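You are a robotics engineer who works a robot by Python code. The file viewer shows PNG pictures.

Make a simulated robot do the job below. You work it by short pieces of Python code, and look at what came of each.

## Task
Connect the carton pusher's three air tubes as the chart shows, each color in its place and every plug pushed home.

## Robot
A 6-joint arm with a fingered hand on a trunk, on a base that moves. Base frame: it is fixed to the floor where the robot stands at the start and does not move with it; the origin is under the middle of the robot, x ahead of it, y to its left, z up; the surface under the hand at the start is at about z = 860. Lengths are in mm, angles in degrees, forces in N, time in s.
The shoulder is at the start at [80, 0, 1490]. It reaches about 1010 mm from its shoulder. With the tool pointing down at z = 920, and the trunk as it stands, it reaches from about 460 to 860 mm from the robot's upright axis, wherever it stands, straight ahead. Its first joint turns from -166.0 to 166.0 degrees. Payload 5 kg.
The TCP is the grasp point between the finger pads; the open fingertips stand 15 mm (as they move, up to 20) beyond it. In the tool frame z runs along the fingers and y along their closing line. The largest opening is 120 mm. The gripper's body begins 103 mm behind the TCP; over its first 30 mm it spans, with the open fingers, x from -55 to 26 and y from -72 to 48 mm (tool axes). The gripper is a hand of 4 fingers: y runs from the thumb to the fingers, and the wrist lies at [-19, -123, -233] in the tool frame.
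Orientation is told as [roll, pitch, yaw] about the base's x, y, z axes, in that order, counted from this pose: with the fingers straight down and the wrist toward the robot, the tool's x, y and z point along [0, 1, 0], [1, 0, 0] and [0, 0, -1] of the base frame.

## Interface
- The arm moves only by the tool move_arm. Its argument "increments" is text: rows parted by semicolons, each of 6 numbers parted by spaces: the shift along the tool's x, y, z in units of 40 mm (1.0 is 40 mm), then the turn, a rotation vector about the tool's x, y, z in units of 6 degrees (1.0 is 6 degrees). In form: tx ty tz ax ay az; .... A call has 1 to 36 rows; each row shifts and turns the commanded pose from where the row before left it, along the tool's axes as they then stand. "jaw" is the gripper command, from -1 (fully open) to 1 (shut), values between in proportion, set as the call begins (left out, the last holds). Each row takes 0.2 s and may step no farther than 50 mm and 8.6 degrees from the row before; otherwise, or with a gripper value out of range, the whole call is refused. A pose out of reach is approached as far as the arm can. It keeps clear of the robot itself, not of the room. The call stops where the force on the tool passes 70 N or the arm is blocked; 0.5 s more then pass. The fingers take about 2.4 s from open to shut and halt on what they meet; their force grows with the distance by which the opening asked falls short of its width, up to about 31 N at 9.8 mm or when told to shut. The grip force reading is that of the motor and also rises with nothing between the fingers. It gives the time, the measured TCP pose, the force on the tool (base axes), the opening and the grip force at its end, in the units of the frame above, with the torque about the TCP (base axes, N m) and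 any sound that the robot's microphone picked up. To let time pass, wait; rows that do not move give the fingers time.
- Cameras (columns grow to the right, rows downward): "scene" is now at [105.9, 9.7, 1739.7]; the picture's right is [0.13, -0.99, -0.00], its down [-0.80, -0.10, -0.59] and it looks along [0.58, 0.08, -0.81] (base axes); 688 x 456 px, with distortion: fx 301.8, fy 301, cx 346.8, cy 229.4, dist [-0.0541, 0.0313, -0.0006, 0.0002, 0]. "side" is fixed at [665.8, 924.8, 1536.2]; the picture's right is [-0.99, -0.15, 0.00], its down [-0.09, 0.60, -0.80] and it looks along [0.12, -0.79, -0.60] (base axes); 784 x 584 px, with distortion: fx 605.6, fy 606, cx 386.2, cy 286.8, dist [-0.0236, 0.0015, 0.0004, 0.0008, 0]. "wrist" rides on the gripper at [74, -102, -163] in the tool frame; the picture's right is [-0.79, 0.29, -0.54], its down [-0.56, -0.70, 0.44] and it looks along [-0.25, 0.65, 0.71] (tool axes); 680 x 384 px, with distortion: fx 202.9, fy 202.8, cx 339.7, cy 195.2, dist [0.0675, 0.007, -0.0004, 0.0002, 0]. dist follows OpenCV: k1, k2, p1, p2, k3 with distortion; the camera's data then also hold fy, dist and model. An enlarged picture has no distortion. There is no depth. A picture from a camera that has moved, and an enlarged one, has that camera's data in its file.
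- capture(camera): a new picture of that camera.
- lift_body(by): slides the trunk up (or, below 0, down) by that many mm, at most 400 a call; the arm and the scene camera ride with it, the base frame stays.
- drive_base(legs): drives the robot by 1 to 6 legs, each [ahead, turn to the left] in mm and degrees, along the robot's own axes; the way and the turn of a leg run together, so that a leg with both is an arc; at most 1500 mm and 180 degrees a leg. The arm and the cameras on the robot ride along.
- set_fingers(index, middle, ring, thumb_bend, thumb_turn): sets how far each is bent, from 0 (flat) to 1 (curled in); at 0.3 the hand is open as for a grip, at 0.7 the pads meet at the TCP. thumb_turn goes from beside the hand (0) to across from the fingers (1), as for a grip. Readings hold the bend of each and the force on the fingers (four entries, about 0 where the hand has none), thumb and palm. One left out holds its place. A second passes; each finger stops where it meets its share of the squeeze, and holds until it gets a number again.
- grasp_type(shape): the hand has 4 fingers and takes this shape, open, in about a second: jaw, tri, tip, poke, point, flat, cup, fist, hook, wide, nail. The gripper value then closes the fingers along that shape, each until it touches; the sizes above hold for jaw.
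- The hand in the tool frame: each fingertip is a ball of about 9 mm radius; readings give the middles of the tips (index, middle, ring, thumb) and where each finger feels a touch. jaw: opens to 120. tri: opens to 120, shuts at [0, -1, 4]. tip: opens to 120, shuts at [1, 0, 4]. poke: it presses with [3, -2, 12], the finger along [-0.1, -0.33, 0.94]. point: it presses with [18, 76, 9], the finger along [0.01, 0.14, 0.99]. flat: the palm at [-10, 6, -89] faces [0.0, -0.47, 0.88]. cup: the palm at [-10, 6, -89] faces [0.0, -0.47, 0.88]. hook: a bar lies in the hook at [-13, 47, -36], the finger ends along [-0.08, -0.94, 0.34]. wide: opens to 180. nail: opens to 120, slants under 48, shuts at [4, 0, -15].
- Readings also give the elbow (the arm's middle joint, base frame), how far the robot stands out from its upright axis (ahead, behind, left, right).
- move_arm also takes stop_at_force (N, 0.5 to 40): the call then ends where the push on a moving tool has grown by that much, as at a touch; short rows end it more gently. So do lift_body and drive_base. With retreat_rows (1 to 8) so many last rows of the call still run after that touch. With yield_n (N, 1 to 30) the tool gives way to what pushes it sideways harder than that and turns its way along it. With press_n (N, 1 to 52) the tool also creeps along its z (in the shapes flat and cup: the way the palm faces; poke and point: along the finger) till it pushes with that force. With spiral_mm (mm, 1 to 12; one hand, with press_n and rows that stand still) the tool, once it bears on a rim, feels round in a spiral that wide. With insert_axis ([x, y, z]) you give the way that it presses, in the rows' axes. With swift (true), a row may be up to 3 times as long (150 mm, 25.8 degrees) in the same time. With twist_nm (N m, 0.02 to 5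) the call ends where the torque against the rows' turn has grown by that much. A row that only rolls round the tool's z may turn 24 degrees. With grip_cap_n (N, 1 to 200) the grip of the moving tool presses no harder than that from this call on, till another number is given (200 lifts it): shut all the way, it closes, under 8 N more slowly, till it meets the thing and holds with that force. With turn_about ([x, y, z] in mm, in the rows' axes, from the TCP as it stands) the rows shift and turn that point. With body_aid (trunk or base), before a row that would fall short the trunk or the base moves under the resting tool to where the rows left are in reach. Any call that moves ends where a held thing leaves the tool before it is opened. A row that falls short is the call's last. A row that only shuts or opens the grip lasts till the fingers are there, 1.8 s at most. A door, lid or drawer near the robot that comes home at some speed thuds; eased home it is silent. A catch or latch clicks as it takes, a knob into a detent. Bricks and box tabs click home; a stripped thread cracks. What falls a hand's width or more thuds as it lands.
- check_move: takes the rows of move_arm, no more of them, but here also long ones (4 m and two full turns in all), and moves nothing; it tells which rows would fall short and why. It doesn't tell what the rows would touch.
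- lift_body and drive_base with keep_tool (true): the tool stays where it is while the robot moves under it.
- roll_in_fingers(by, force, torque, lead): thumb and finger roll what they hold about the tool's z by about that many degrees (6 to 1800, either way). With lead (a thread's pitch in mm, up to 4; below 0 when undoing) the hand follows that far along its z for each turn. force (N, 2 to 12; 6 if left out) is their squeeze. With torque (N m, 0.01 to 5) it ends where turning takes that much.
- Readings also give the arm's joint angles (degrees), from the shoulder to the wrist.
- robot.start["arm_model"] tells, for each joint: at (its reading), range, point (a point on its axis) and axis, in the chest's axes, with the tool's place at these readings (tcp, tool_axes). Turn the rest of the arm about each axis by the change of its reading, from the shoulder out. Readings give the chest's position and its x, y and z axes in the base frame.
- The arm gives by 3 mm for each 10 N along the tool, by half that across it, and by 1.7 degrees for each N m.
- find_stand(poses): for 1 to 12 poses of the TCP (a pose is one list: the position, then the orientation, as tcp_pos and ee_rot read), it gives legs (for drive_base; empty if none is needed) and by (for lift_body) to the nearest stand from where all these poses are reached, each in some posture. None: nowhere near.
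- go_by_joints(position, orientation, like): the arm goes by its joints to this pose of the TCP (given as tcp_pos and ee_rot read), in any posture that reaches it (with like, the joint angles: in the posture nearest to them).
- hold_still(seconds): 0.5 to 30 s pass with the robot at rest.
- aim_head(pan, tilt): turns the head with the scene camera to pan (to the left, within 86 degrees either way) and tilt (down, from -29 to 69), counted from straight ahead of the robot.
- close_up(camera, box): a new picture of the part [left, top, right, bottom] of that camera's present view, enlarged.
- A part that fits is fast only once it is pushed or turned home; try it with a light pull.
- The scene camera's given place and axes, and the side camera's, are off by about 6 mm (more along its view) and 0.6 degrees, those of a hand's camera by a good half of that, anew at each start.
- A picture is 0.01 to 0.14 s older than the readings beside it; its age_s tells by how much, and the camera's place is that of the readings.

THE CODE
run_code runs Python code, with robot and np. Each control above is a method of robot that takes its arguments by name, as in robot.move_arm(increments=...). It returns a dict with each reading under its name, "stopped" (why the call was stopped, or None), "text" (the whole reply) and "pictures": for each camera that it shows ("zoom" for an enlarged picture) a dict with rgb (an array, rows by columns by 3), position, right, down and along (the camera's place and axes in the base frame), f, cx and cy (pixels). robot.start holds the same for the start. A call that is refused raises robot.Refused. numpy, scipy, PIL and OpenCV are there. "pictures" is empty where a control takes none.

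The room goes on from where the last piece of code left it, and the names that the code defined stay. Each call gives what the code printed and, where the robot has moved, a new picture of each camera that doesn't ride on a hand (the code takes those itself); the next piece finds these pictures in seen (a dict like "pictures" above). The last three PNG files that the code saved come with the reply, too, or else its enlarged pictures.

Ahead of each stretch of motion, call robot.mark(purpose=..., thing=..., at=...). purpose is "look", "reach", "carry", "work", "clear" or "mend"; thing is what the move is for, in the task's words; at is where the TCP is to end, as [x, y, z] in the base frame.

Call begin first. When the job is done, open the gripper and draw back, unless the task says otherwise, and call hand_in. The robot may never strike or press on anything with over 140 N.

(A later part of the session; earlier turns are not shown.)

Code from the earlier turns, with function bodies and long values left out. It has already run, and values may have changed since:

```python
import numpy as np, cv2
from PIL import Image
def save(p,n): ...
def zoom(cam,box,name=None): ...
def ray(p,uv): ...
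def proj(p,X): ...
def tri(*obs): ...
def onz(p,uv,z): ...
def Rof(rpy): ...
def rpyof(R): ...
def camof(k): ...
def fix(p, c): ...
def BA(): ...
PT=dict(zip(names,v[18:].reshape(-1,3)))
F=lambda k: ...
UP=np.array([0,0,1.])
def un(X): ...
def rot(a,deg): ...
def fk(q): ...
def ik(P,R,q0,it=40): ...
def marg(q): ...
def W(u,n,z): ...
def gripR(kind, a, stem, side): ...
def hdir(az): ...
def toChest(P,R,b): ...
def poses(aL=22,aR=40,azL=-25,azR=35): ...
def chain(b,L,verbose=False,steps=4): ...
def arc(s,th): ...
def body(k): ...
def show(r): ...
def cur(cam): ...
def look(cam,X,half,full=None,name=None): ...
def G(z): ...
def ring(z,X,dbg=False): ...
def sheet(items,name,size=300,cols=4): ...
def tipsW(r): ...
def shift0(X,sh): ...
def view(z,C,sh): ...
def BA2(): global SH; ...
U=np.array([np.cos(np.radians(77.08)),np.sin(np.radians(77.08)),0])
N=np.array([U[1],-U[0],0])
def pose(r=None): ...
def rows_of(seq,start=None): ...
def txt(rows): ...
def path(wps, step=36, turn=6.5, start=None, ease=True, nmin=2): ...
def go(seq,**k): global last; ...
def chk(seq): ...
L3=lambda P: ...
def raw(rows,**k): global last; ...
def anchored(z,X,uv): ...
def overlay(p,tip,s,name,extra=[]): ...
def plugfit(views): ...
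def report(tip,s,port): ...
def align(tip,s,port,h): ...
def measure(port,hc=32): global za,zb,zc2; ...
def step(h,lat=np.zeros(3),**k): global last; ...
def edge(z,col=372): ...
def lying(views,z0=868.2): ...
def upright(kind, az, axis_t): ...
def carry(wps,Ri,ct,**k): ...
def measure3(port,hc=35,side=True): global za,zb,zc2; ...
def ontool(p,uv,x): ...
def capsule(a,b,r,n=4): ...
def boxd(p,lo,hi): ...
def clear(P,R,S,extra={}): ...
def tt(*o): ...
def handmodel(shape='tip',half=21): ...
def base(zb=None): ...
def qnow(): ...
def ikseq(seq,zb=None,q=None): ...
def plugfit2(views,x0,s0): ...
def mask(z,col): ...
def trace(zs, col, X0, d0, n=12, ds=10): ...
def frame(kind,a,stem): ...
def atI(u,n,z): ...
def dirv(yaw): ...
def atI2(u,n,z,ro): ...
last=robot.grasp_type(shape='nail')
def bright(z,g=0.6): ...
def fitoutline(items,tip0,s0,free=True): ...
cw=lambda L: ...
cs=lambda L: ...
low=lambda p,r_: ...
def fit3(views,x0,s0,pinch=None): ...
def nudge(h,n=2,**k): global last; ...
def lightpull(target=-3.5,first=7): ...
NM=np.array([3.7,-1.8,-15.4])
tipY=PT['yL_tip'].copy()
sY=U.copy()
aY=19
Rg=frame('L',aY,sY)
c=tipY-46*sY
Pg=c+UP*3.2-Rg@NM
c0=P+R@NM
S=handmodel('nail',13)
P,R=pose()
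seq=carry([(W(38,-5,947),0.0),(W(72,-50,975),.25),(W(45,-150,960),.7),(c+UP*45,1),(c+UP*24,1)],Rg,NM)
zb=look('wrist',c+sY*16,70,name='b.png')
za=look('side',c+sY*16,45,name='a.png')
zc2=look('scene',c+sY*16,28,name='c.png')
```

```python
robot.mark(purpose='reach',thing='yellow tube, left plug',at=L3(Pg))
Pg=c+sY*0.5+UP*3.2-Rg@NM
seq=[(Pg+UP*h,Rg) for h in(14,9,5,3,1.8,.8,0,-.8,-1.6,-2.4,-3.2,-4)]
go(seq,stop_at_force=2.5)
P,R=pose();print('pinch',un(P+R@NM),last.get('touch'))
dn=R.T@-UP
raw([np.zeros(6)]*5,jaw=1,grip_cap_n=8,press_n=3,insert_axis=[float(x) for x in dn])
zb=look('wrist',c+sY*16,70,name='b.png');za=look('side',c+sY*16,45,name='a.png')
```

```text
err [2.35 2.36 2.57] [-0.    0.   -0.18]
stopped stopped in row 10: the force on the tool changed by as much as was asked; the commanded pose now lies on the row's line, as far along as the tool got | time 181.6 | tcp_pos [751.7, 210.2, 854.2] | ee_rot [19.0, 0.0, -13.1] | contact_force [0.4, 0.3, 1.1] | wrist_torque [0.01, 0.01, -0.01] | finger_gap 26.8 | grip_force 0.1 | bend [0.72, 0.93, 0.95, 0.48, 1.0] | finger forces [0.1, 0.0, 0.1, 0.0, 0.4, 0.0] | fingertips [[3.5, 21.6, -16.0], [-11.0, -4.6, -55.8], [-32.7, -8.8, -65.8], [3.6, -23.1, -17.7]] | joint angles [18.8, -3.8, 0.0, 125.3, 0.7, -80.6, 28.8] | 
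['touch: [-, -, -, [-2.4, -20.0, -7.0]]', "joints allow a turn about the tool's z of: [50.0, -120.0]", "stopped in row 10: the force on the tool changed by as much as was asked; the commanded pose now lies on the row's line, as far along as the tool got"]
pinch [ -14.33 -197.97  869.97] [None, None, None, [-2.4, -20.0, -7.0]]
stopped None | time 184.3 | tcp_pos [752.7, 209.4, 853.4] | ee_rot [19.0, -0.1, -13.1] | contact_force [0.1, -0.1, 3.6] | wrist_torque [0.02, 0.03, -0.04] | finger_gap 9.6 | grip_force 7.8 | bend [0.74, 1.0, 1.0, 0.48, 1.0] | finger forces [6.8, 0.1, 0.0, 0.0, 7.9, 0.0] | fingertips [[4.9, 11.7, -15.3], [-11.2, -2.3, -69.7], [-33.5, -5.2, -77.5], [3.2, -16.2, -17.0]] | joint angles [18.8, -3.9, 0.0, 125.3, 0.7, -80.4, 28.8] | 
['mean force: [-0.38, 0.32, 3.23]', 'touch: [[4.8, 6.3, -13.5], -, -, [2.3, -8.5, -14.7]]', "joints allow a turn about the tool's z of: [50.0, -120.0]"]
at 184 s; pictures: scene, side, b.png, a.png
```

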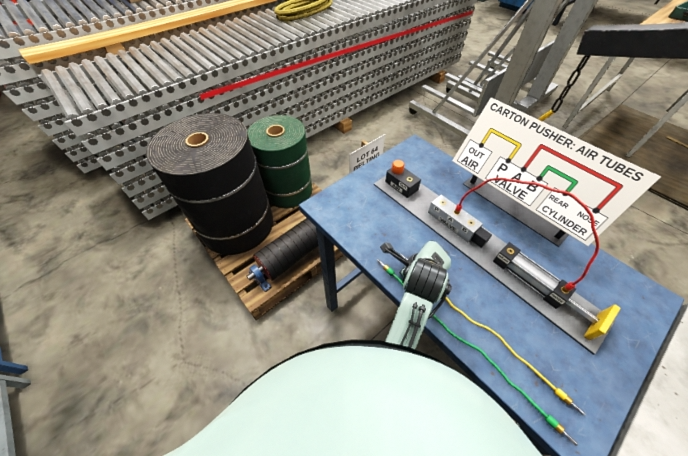

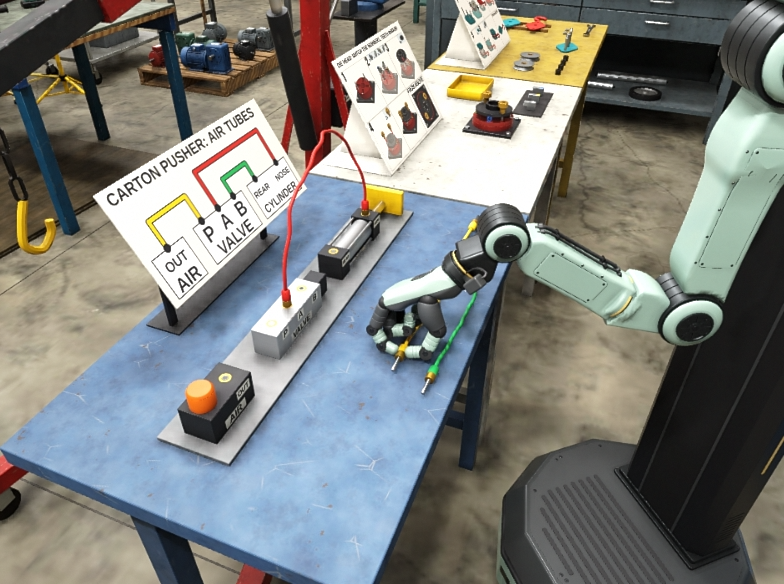

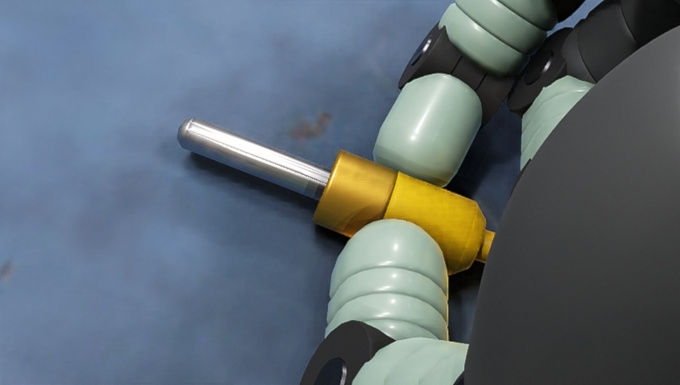

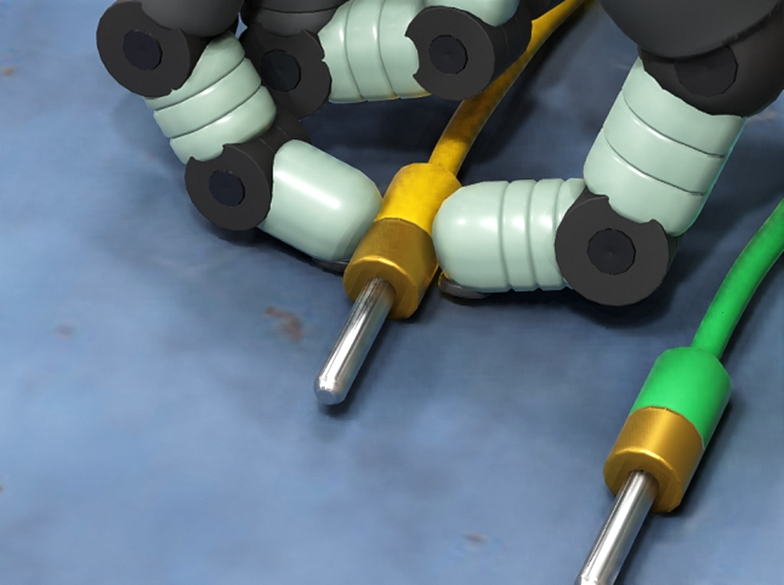

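```python
robot.mark(purpose='carry',thing='yellow tube, left plug, to valve port P',at=L3(PT['P']+UP*45-U*15))
P,R=pose()
go([(P+UP*h,R) for h in(4,10,18)])
go([(P+UP*h+U*d,R) for h,d in((26,1),(36,4),(46,9))],grip_cap_n=22)
P,R=pose();cc=P+R@NM+U*14
zb=look('wrist',cc,62,name='b.png');za=look('side',cc,45,name='a.png')
```

```text
err [-0.8  0.3 -1.7] [ 0.02  0.1  -0.  ]
stopped None | time 185.8 | tcp_pos [751.9, 209.7, 869.7] | ee_rot [19.0, 0.0, -13.1] | contact_force [-0.4, -0.6, -0.1] | wrist_torque [-0.03, -0.01, 0.01] | finger_gap 9.3 | grip_force 3.3 | bend [0.74, 0.98, 1.0, 0.48, 1.0] | finger forces [2.8, 0.1, 0.0, 0.1, 2.6, 0.0] | fingertips [[4.9, 11.7, -15.3], [-11.4, -4.3, -64.7], [-33.0, -6.5, -74.9], [2.8, -17.4, -16.8]] | joint angles [18.8, -2.7, 0.0, 127.2, 0.7, -83.5, 28.9] | 
['touch: [[4.8, 4.9, -13.7], -, -, [2.6, -9.6, -15.1]]', "joints allow a turn about the tool's z of: [50.0, -110.0]"]
err [-0.01 -0.47  0.1 ] [-0.19  0.04  0.5 ]
stopped None | time 186.8 | tcp_pos [754.7, 217.7, 899.5] | ee_rot [18.8, -0.1, -12.6] | contact_force [-0.4, -0.1, 0.1] | wrist_torque [-0.02, 0.0, -0.02] | finger_gap 8.4 | grip_force 9.6 | bend [0.74, 1.0, 1.0, 0.48, 1.0] | finger forces [8.3, 0.0, 0.1, 0.0, 8.1, 0.0] | fingertips [[4.9, 11.7, -15.3], [-10.6, -2.4, -69.2], [-32.0, -4.4, -76.3], [2.9, -16.7, -17.3]] | joint angles [17.4, 0.2, 0.0, 129.8, 0.0, -88.9, 29.6] | 
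['touch: [[4.7, 6.8, -13.9], -, -, [2.7, -8.9, -15.0]]', "joints allow a turn about the tool's z of: [40.0, -110.0]"]
at 187 s; pictures: scene, side, b.png, a.png
```

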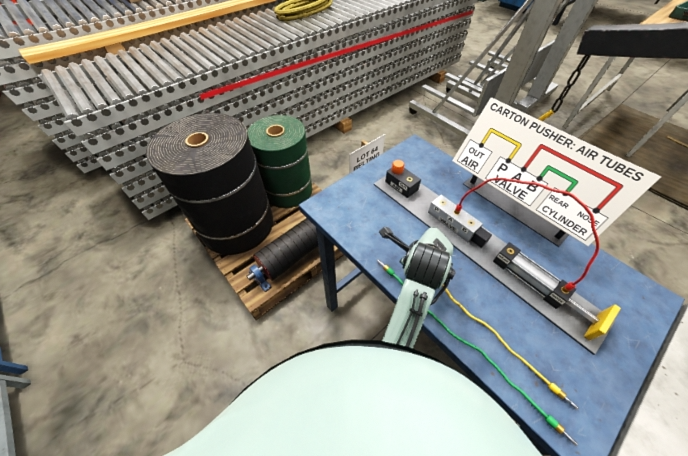

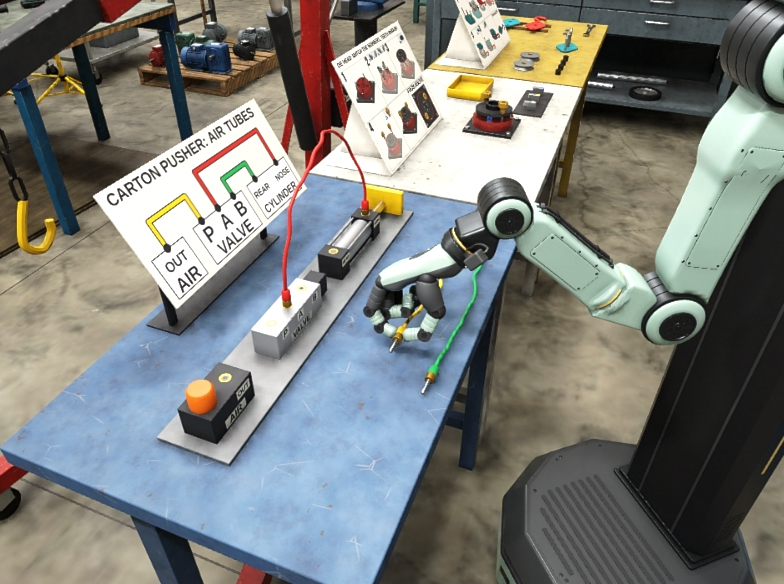

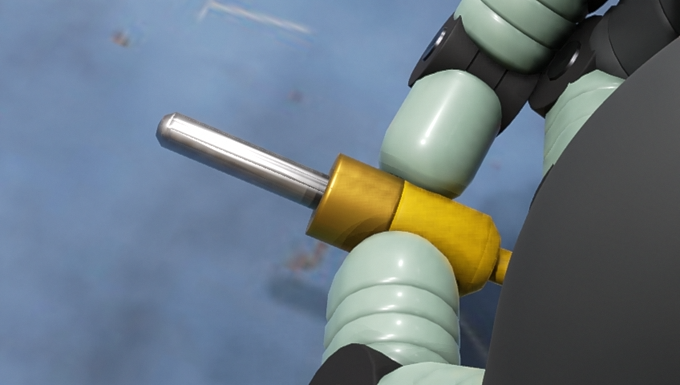

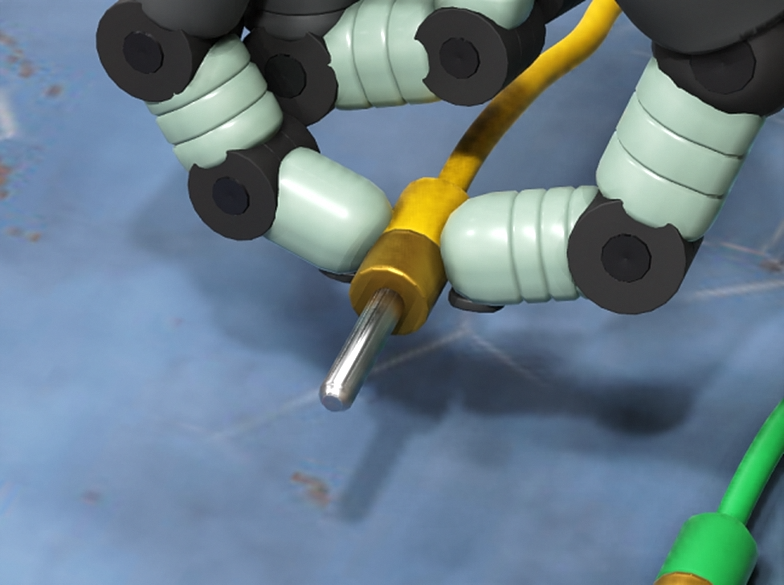

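```python
P,R=pose()
tip,s=fit3([(G(zb),{0:(160,128),29.5:(324,194),59.8:(503,265)}),(G(za),{0:(333,402),29.5:(388,301)})],P+R@NM+U*43,U,pinch=1)
tt=R.T@(tip-P);at=R.T@s;print(tt,at,np.degrees(np.arctan2(at[2],at[0])),'pinch dist',(tt-NM)@at)
Ri=upright('L',-85,at)
seq=carry([(W(75,-192,935),.12),(W(112,-160,965),.45),(W(95,-70,965),.85),(PT['P']+UP*34+U*6-N*8,1),(PT['P']+UP*20,1)],Ri,tt,step=30,turn=5.5)
chk(seq);S=handmodel('nail',13)
for p,r_ in seq[::2]+[seq[-1]]: print(un(p+r_@tt).round(),un(p+r_@NM).round(),low(p,r_),clear(p,r_,S,{'Aplug':((-8,-8,918),(8,8,1100))}))
print(ikseq(seq)[::3])
```

```text
res [ 0.7  0.4  0.6  0.1 -1.7 -0.8  0.3  0.1  0.2 -0.4  1.1]
[46.59 -3.66 -1.61] [ 0.95 -0.03  0.3 ] 17.317519742793593 pinch dist 45.09041957957341
20 every row is in reach
fingertips at the last pose, as now bent (base frame): [[971.0, 226.0, 984.0], [961.0, 274.0, 1014.0], [959.0, 276.0, 1038.0], [943.0, 231.0, 985.0]]
[  46. -198.  920.] [   1. -196.  920.] 910.8 {'air': 192.3, 'valve': 118.0, 'cyl': 159.7, 'pusher': 356.0, 'knob': 246.4, 'chart': 255.2, 'Aplug': 128.1}
[  75. -192.  935.] [  31. -190.  943.] 933.5 {'air': 168.3, 'valve': 121.2, 'cyl': 183.6, 'pusher': 398.9, 'knob': 215.5, 'chart': 249.7, 'Aplug': 124.1}
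[  94. -183.  949.] [  52. -181.  964.] 955.3 {'air': 153.9, 'valve': 124.3, 'cyl': 206.1, 'pusher': 432.6, 'knob': 192.7, 'chart': 243.2, 'Aplug': 123.2}
[ 107. -173.  960.] [  68. -171.  983.] 974.1 {'air': 144.9, 'valve': 124.5, 'cyl': 228.7, 'pusher': 457.1, 'knob': 175.0, 'chart': 236.7, 'Aplug': 121.5}
[ 112. -158.  965.] [  78. -156.  995.] 986.0 {'air': 135.5, 'valve': 119.8, 'cyl': 244.2, 'pusher': 474.8, 'knob': 159.5, 'chart': 225.4, 'Aplug': 113.3}
[ 111. -138.  967.] [  83. -136. 1002.] 993.4 {'air': 124.5, 'valve': 110.9, 'cyl': 253.9, 'pusher': 487.5, 'knob': 144.0, 'chart': 207.9, 'Aplug': 101.7}
[ 106. -114.  968.] [  85. -112. 1008.] 998.5 {'air': 113.5, 'valve': 100.7, 'cyl': 253.2, 'pusher': 498.1, 'knob': 128.0, 'chart': 185.4, 'Aplug': 89.4}
[ 99. -84. 967.] [  85.  -83. 1010.] 999.8 {'air': 103.5, 'valve': 90.1, 'cyl': 247.6, 'pusher': 498.5, 'knob': 108.2, 'chart': 157.4, 'Aplug': 79.3}
[ 82. -43. 961.] [  76.  -43. 1006.] 983.0 {'air': 96.0, 'valve': 78.7, 'cyl': 234.0, 'pusher': 486.5, 'knob': 84.4, 'chart': 117.1, 'Aplug': 62.5}
[ 53.  -4. 949.] [ 54.  -4. 994.] 947.9 {'air': 76.1, 'valve': 64.9, 'cyl': 206.9, 'pusher': 461.6, 'knob': 72.9, 'chart': 74.9, 'Aplug': 36.9}
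[ 50.   0. 939.] [ 50.   0. 984.] 938.2 {'air': 67.1, 'valve': 55.1, 'cyl': 200.2, 'pusher': 457.1, 'knob': 67.5, 'chart': 67.2, 'Aplug': 33.0}
Traceback (most recent call last):
  File "code115", line 8, in <module>
    print(ikseq(seq)[::3])
          ~~~~~^^^^^
  File "code58", line 7, in ikseq
    q,e=ik(*toChest(p,r_,base(zb)),q);out.append((q.round(),round(e,1)))
        ~~^^^^^^^^^^^^^^^^^^^^^^^^^^^
  File "code10", line 16, in ik
    p,Rc,ps,ax=fk(q);e=np.r_[P-p,Ro.from_matrix(R@Rc.T).as_rotvec()*200]
               ~~^^^
  File "code10", line 11, in fk
    Q=rot(JA[j],q[i]-at[j]);t=t+R@(JP[j]-Q@JP[j]);R=R@Q
                     ~~^^^
IndexError: index 3 is out of bounds for axis 0 with size 3
at 187 s; pictures: scene, side
```

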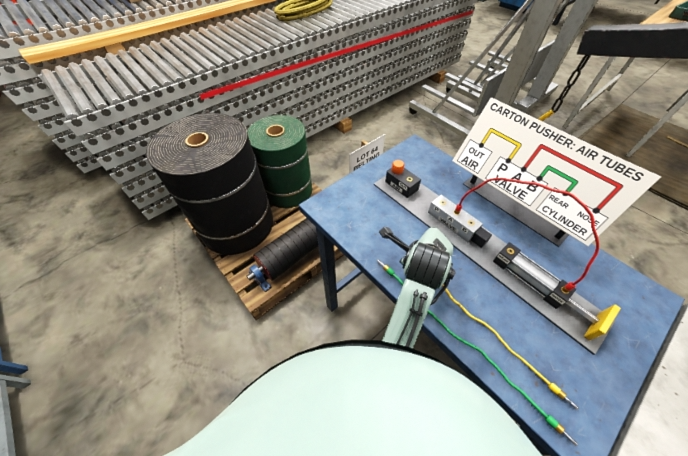

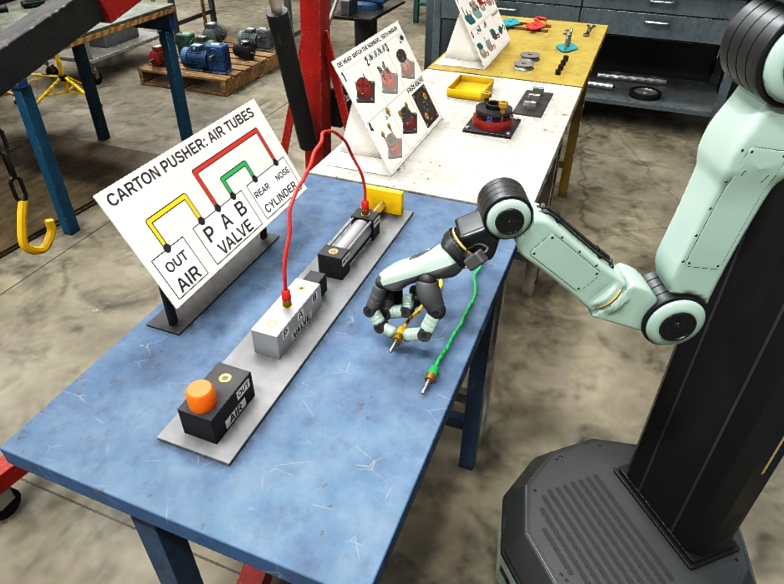

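```python
axt=at.copy()
am=robot.start['arm_model'];print(type(am), list(am.keys()) if isinstance(am,dict) else am[0])
J_=am['joints'] if isinstance(am,dict) and 'joints' in am else None
at=np.array([j['at'] for j in J_]) if J_ else np.array(am['at'])
print(at,ikseq([pose()]),last['joint angles'])
print(ikseq(seq)[::3])
go(seq,jaw=1,grip_cap_n=22)
measure3('P',45)
```

```text
<class 'dict'> ['at', 'range', 'point', 'axis', 'slides', 'tcp', 'tool_axes']
[  47.98   30.16    0.    106.78   28.02 -107.97  -32.23] [(array([ 17.,   1., 129.,  -0., -89.,  30.]), np.float64(0.0))] [17.4, 0.2, 0.0, 129.8, 0.0, -88.9, 29.6]
[(array([ 15.,   2., 129.,  -3., -91.,  30.]), np.float64(0.0)), (array([   4.,   13.,  124.,  -20., -103.,   27.]), np.float64(0.0)), (array([  -4.,   23.,  114.,  -36., -110.,   18.]), np.float64(0.0)), (array([  -8.,   30.,  102.,  -50., -110.,   10.]), np.float64(0.0)), (array([  -9.,   36.,   87.,  -60., -106.,    5.]), np.float64(0.0)), (array([  -8.,   42.,   68.,  -70., -100.,    4.]), np.float64(0.0)), (array([ -4.,  48.,  47., -78., -92.,   8.]), np.float64(0.0))]
err [-0.47 -0.39  0.03] [-0.15 -0.23 -0.28]
stopped None | time 191.3 | tcp_pos [956.6, 211.6, 982.9] | ee_rot [-72.8, -2.2, -8.2] | contact_force [0.4, 0.1, 0.3] | wrist_torque [0.04, 0.0, -0.01] | finger_gap 7.2 | grip_force 10.1 | bend [0.74, 1.0, 1.0, 0.48, 1.0] | finger forces [10.8, 0.0, 0.1, 0.0, 10.6, 0.1] | fingertips [[5.4, 10.8, -15.5], [-11.3, -2.2, -70.1], [-33.0, -4.6, -77.6], [3.9, -15.7, -17.1]] | joint angles [-3.6, 47.6, 0.0, 45.5, -77.8, -91.9, 9.5] | 
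['touch: [[5.4, 5.3, -14.2], -, -, [4.3, -8.6, -15.2]]', "joints allow a turn about the tool's z of: [20.0, -70.0]"]
port px side [426.19 509.3 ] scene [276.23 384.32] wrist [69.25 86.6 ]
at 191 s; pictures: scene, side, c.png, b.png, a.png
```

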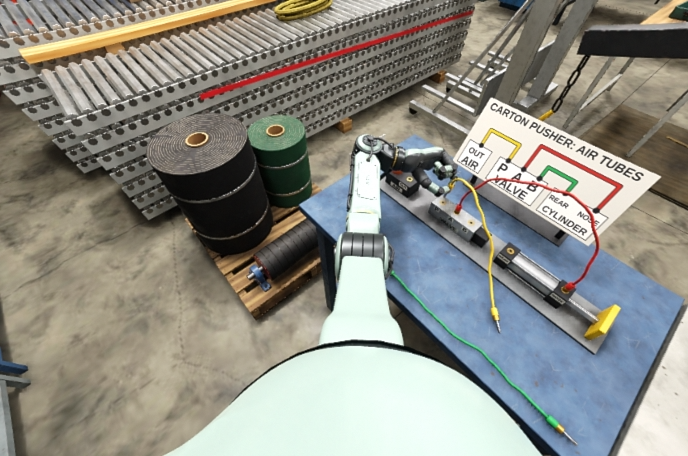

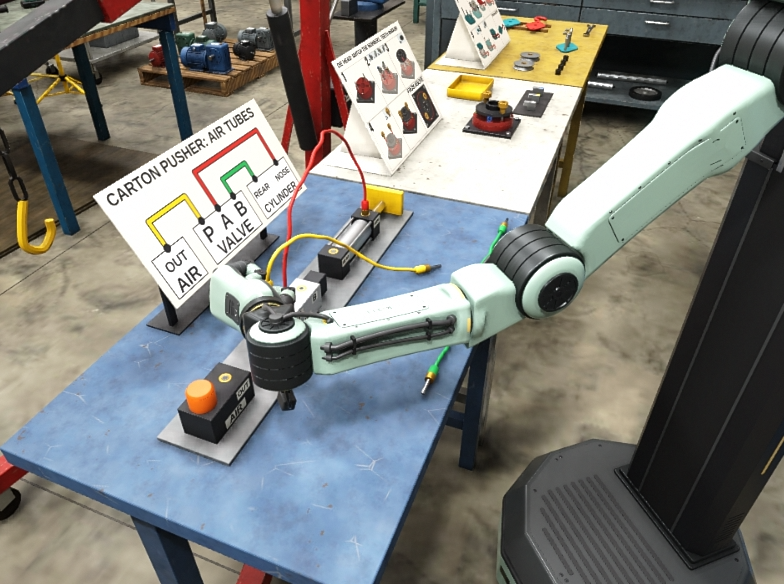

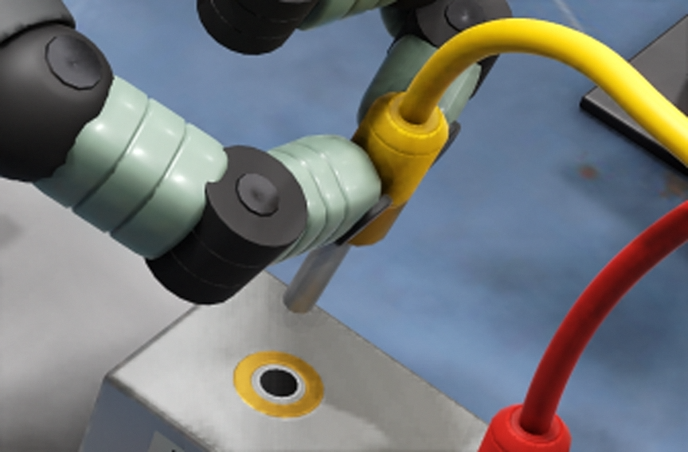

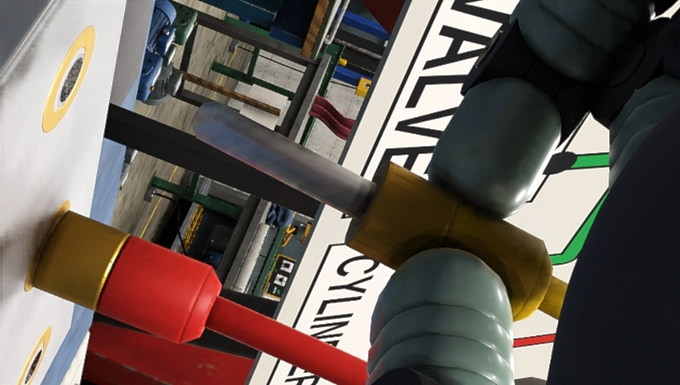

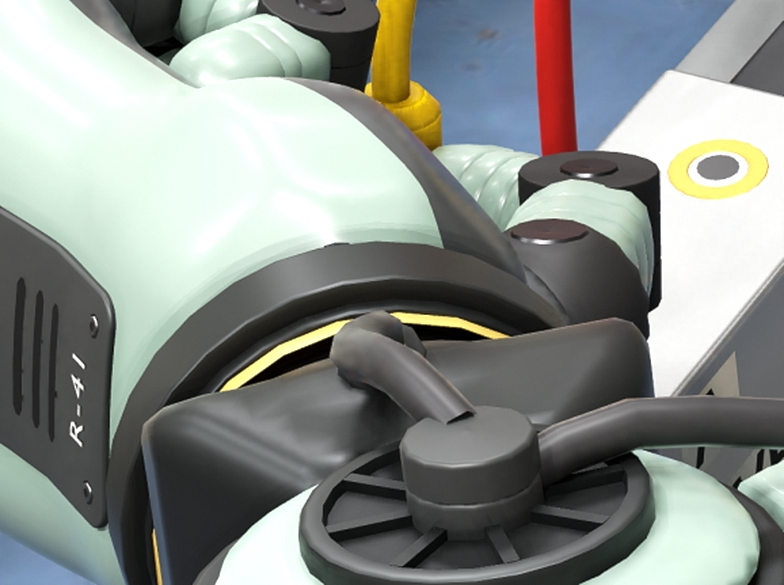

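```python
print(ring(zc2,PT['P']),ring(zb,PT['P']))
pc=anchored(zc2,PT['P'],(279,383.5));pb=anchored(zb,PT['P'],(69,80));pa=G(za)
print(proj(pa,PT['B']))
pa=anchored(za,PT['B'],(718,169))
tip,s=plugfit2([(pc,{0:(297,304),59.8:(417,110)}),(pb,{0:(195,118),29.5:(366,202),59.8:(553,298)}),(pa,{59.8:(393,96)})],PT['P']+UP*20,-UP)
report(tip,s,'P')
overlay(pc,tip,s,'c.png');overlay(pb,tip,s,'b.png');overlay(pa,tip,s,'a.png')
```

```text
(array([277.62, 384.04]), array([12.5 , 17.95])) (array([68.34, 78.99]), array([ 4.02, 18.  ]))
[718.36 168.91]
res [ 0.1 -0.2 -0.8 -0.1  1.   0.6  0.8  0.8 -2.4 -1.1 -0.1 -0.4]
tip-port u,n,z [ 2.44  0.06 21.42] lean u,n deg [7.56 1.05] tool tip [46.12 -3.2  -4.85] tool axis [ 0.99 -0.01  0.17]
at 191 s; pictures: c.png, b.png, a.png
```

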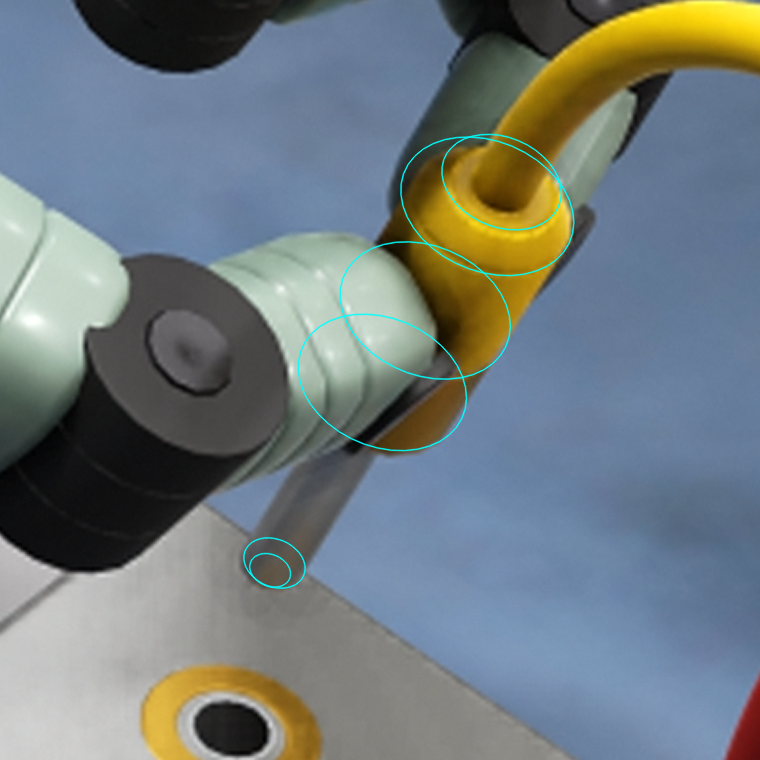

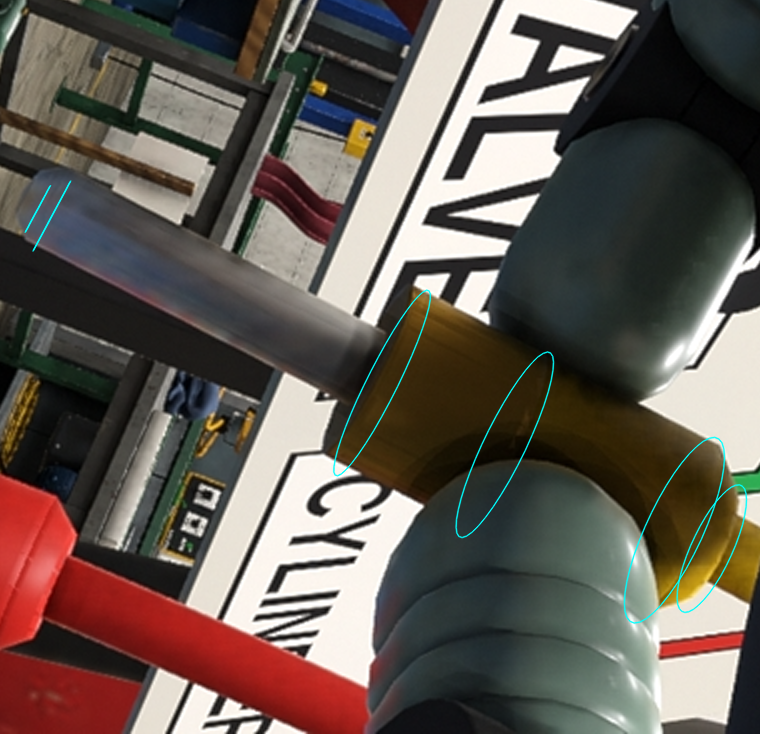

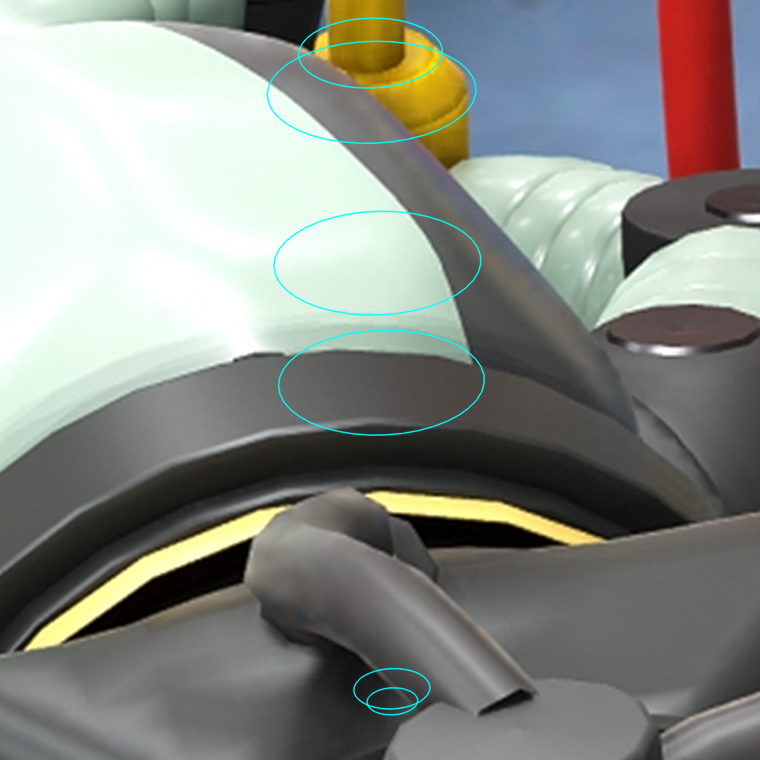

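```python
tip=tip-UP*0.8
Pn,Rn=align(tip,s,'P',3.5)
print(clear(Pn,Rn,S),low(Pn,Rn),clear(Pn-UP*18,Rn,S),low(Pn-UP*18,Rn),ikseq([(Pn,Rn),(Pn-UP*18,Rn),(Pn-UP*25,Rn)]))
seq=path([(Pn+UP*5,Rn),(Pn,Rn)],step=6,turn=2.5)
print(robot.check_move(increments=txt(rows_of(seq+[(Pn-UP*24,Rn)])))['text'][:300])
```

```text
{'air': 37.7, 'valve': 38.0, 'cyl': 198.8, 'pusher': 458.9, 'knob': 42.3, 'chart': 61.6} 901.6 {'air': 20.6, 'valve': 20.0, 'cyl': 195.3, 'pusher': 457.9, 'knob': 35.0, 'chart': 62.7} 883.6 [(array([ -4.,  55.,  24., -82., -91.,  18.]), np.float64(0.1)), (array([ -4.,  63.,   4., -82., -89.,  30.]), np.float64(3.3)), (array([ -4.,  58.,  13., -82., -90.,  25.]), np.float64(10.3))]
would fall short: row 7 (row 7: the arm is stretched; short by 6.0 mm and 0.0 degrees; the last pose is in reach with the trunk moved by -50.0 mm; with body_aid the robot looks for a place from which the rows are in reach)
fingertips at the last pose, as now bent (base frame): [[971.0, 229.0, 942.0]
at 191 s; pictures: scene, side
```

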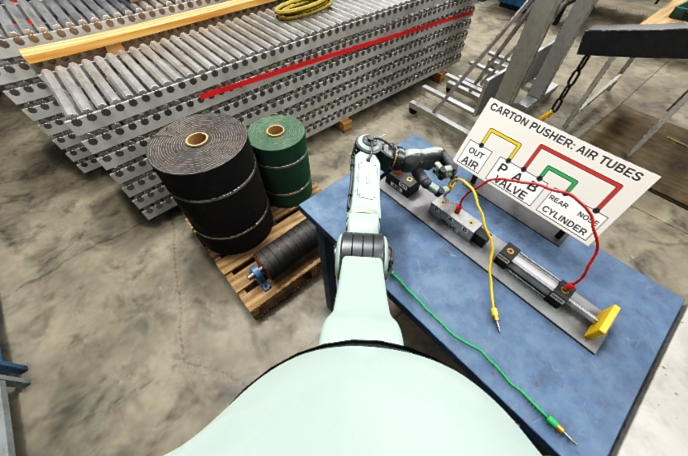

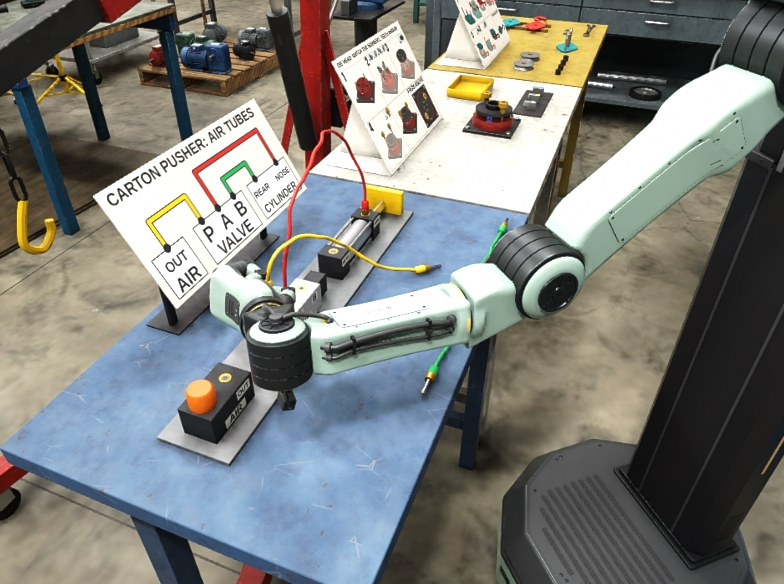

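```python
print(am['range'])
X=PT['P']+UP*3.5
for daz in(0,3,5,8):
    Q=rot(UP,daz);P2=X+Q@(Pn-X);R2=Q@Rn
    for zb_ in(1332,1300,1285):
        print(daz,zb_,[(int(q[2]),e) for q,e in ikseq([(P2,R2),(P2-UP*18,R2),(P2-UP*26,R2)],zb_)],end=' ')
    print(clear(P2-UP*18,R2,S))
# later picks at lower trunk
for nm,k,a,t,sv in[('gL','L',19,PT['gL_tip'],U),('gR','R',30,PT['gR_tip'],-U)]:
    Rg_=frame(k,a,sv);Pg_=t-46*sv+UP*3-Rg_@NM
    for zb_ in(1332,1300,1285): print(nm,zb_,ikseq([(Pg_+UP*80,Rg_),(Pg_,Rg_)],zb_,q=[17,1,129,0,-89,30]))
zr=look('scene',W(-200,-140,868),60,name='c.png');zs=look('side',W(-200,-140,868),90,name='a.png')
```

```text
[[-164.0, 164.0], [-66.0, 124.0], [0.0, 0.0], [2.0, 147.0], [-164.0, 164.0], [-115.0, 115.0], [-172.0, 172.0]]
0 1332 [(24, np.float64(0.1)), (4, np.float64(3.5)), (21, np.float64(6.8))] 0 1300 [(36, np.float64(0.0)), (30, np.float64(0.0)), (27, np.float64(0.0))] 0 1285 [(40, np.float64(0.0)), (35, np.float64(0.0)), (33, np.float64(0.0))] {'air': 20.6, 'valve': 20.0, 'cyl': 195.3, 'pusher': 457.9, 'knob': 35.0, 'chart': 62.7}
3 1332 [(35, np.float64(0.1)), (28, np.float64(0.1)), (24, np.float64(0.0))] 3 1300 [(44, np.float64(0.0)), (39, np.float64(0.0)), (37, np.float64(0.2))] 3 1285 [(47, np.float64(0.0)), (43, np.float64(0.0)), (41, np.float64(0.1))] {'air': 20.2, 'valve': 20.0, 'cyl': 193.4, 'pusher': 456.0, 'knob': 38.3, 'chart': 64.9}
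5 1332 [(41, np.float64(0.0)), (35, np.float64(0.0)), (32, np.float64(0.0))] 5 1300 [(48, np.float64(0.0)), (44, np.float64(0.0)), (42, np.float64(0.1))] 5 1285 [(50, np.float64(0.0)), (47, np.float64(0.0)), (46, np.float64(0.1))] {'air': 20.0, 'valve': 20.0, 'cyl': 192.2, 'pusher': 454.7, 'knob': 40.9, 'chart': 66.4}
8 1332 [(47, np.float64(0.0)), (43, np.float64(0.0)), (41, np.float64(0.2))] 8 1300 [(53, np.float64(0.0)), (50, np.float64(0.0)), (48, np.float64(0.1))] 8 1285 [(56, np.float64(0.1)), (53, np.float64(0.0)), (51, np.float64(0.1))] {'air': 19.8, 'valve': 20.0, 'cyl': 190.3, 'pusher': 452.8, 'knob': 43.5, 'chart': 68.9}
gL 1332 [(array([  9.,  -2., 140.,  -6., -97.,  36.]), np.float64(0.1)), (array([  9.,  -9., 131.,  -6., -81.,  37.]), np.float64(0.0))]
gL 1300 [(array([   9.,    2.,  143.,   -6., -104.,   35.]), np.float64(0.0)), (array([  9.,  -7., 135.,  -6., -87.,  37.]), np.float64(0.0))]
gL 1285 [(array([   9.,    4.,  144.,   -6., -107.,   35.]), np.float64(0.0)), (array([  9.,  -5., 137.,  -6., -90.,  36.]), np.float64(0.0))]
gR 1332 [(array([ 71.,  -3., 141.,  -3., -92., -41.]), np.float64(0.0)), (array([ 71., -11., 133.,  -3., -76., -41.]), np.float64(0.0))]
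gR 1300 [(array([ 71.,   1., 144.,  -3., -99., -42.]), np.float64(0.0)), (array([ 71.,  -8., 136.,  -3., -82., -41.]), np.float64(0.0))]
gR 1285 [(array([  71.,    3.,  145.,   -3., -103.,  -42.]), np.float64(0.0)), (array([ 71.,  -7., 138.,  -3., -85., -41.]), np.float64(0.0))]
at 191 s; pictures: c.png, a.png
```

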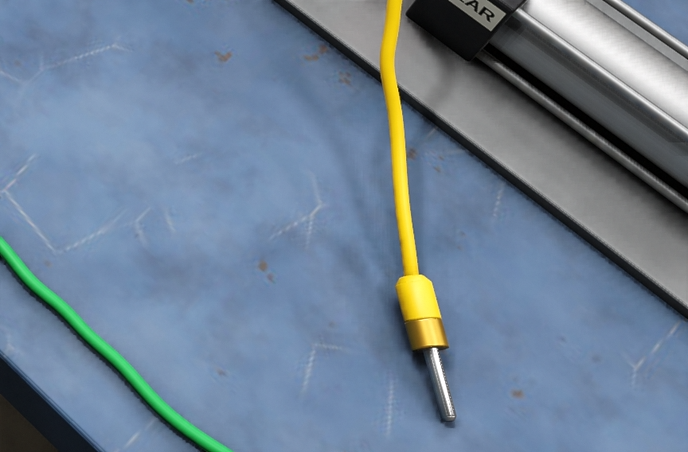

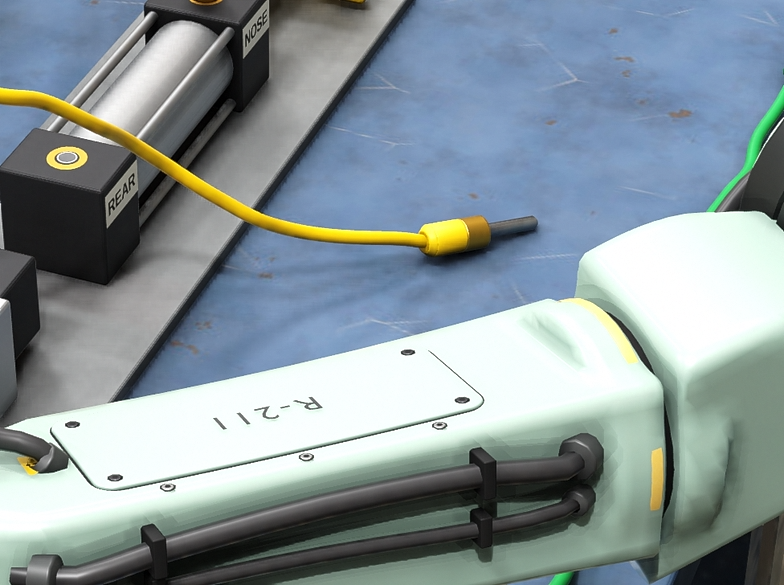

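```python
Q=rot(UP,3.5);P2=X+Q@(Pn-X);R2=Q@Rn
seq=path([(P2+UP*5,R2),(P2,R2)],step=6,turn=2.5)
go(seq)
measure3('P',25)
```

```text
err [-0.38  0.42 -0.33] [ 0.36 -0.11  0.13]
stopped None | time 193.2 | tcp_pos [958.5, 215.3, 967.4] | ee_rot [-79.9, -0.6, -4.4] | contact_force [0.3, -0.1, 0.3] | wrist_torque [0.04, -0.04, -0.01] | finger_gap 7.4 | grip_force 10.0 | bend [0.74, 1.0, 1.0, 0.48, 1.0] | finger forces [8.8, 0.1, 0.1, 0.0, 8.5, 0.1] | fingertips [[5.4, 10.8, -15.5], [-11.3, -2.2, -70.1], [-33.0, -4.6, -77.6], [3.6, -16.0, -15.7]] | joint angles [-4.4, 47.4, 0.0, 39.4, -82.3, -89.0, 9.7] | 
['touch: [[5.0, 5.2, -13.8], -, -, [4.3, -9.3, -14.5]]', "joints allow a turn about the tool's z of: [10.0, -60.0]"]
port px side [406.59 412.4 ] scene [305.17 319.61] wrist [189.94 119.76]
at 193 s; pictures: scene, side, c.png, b.png, a.png
```

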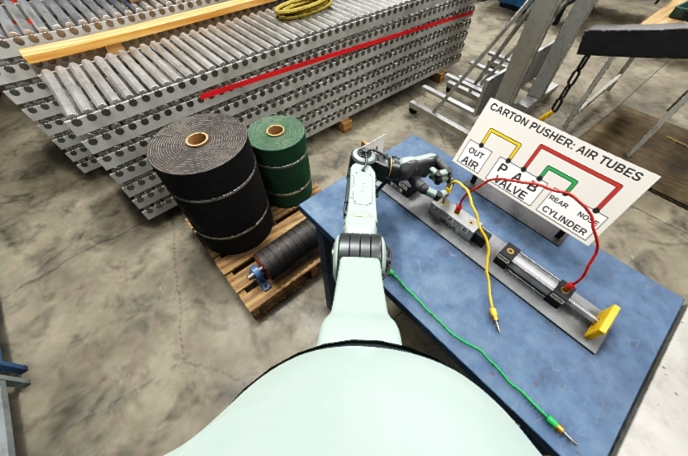

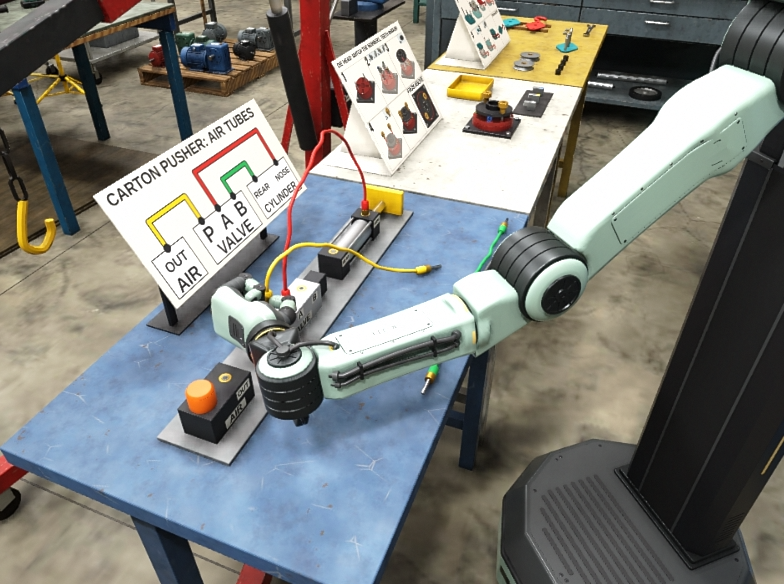

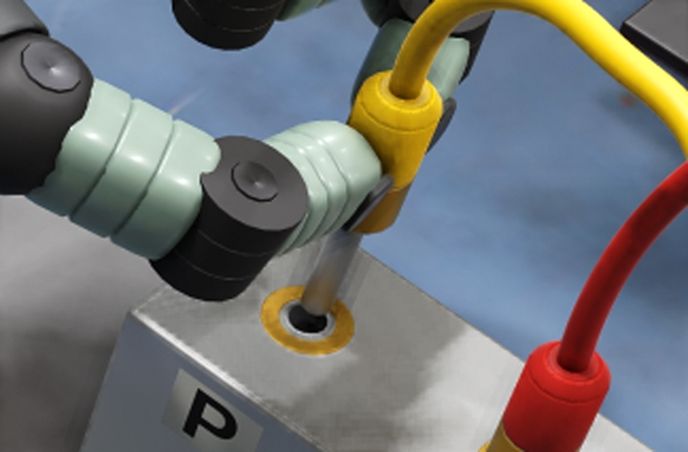

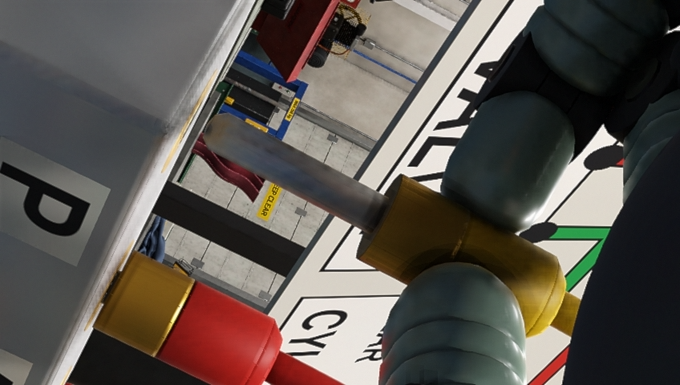

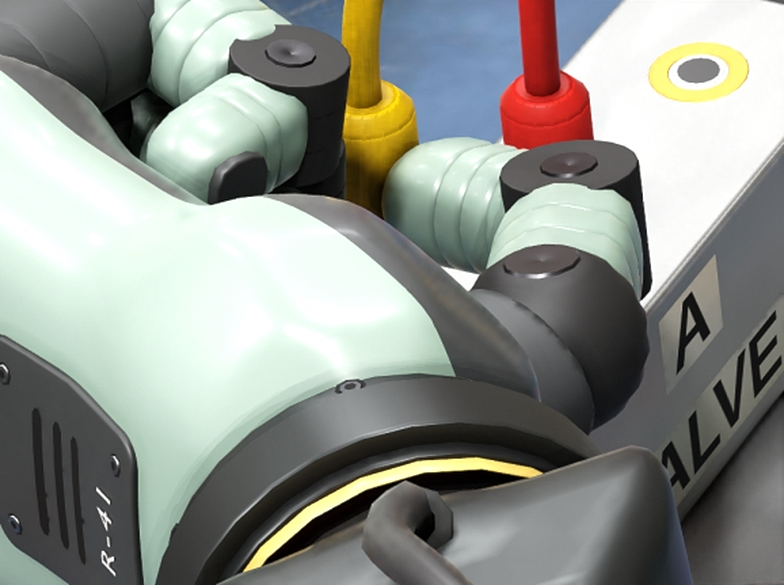

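```python
def crop(z,c,h,name,k=6,marks=[],gam=.7):
    x0,y0=int(c[0]-h),int(c[1]-h);im=z['rgb'][max(0,y0):y0+2*h,max(0,x0):x0+2*h];x0=max(0,x0);y0=max(0,y0)
    im=(255*(im/255.)**gam).astype(np.uint8);im=cv2.resize(im,None,fx=k,fy=k,interpolation=cv2.INTER_CUBIC)
    for x in range((x0//10+1)*10,x0+2*h,10):
        cv2.line(im,(int((x-x0+.5)*k),0),(int((x-x0+.5)*k),8),(255,255,0),1);cv2.putText(im,str(x),(int((x-x0+.5)*k)-12,20),0,.38,(255,255,0),1)
    for y in range((y0//10+1)*10,y0+2*h,10):
        cv2.line(im,(0,int((y-y0+.5)*k)),(8,int((y-y0+.5)*k)),(255,255,0),1);cv2.putText(im,str(y),(10,int((y-y0+.5)*k)+4),0,.38,(255,255,0),1)
    for m in marks:
        m=np.atleast_2d(m);pts=((m-[x0,y0]+.5)*k*8).astype(np.int32)
        if len(m)==1: cv2.drawMarker(im,tuple(int(v//8) for v in pts[0]),(0,255,255),cv2.MARKER_CROSS,10,1)
        else: cv2.polylines(im,[pts],False,(0,255,255),1,cv2.LINE_AA,3)
    Image.fromarray(im).save(name)
def circ(p,X,r_,s=UP):
    e1=np.cross(s,[.3,.9,.1]);e1/=np.linalg.norm(e1);e2=np.cross(s,e1)
    return np.array([proj(p,X+r_*(np.cos(t)*e1+np.sin(t)*e2)) for t in np.linspace(0,2*np.pi,50)])
pc=anchored(zc2,PT['P'],(308,319.5));pb=G(zb)
ax=lambda p:np.array([proj(p,PT['P']+UP*h) for h in(0,30)])
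crop(zc2,(312,300),60,'c.png',marks=[circ(pc,PT['P'],9),ax(pc)]);crop(zb,(200,130),70,'b.png',k=5,marks=[circ(pb,PT['P'],9),ax(pb)])
```

```text
at 193 s; pictures: c.png, b.png
```

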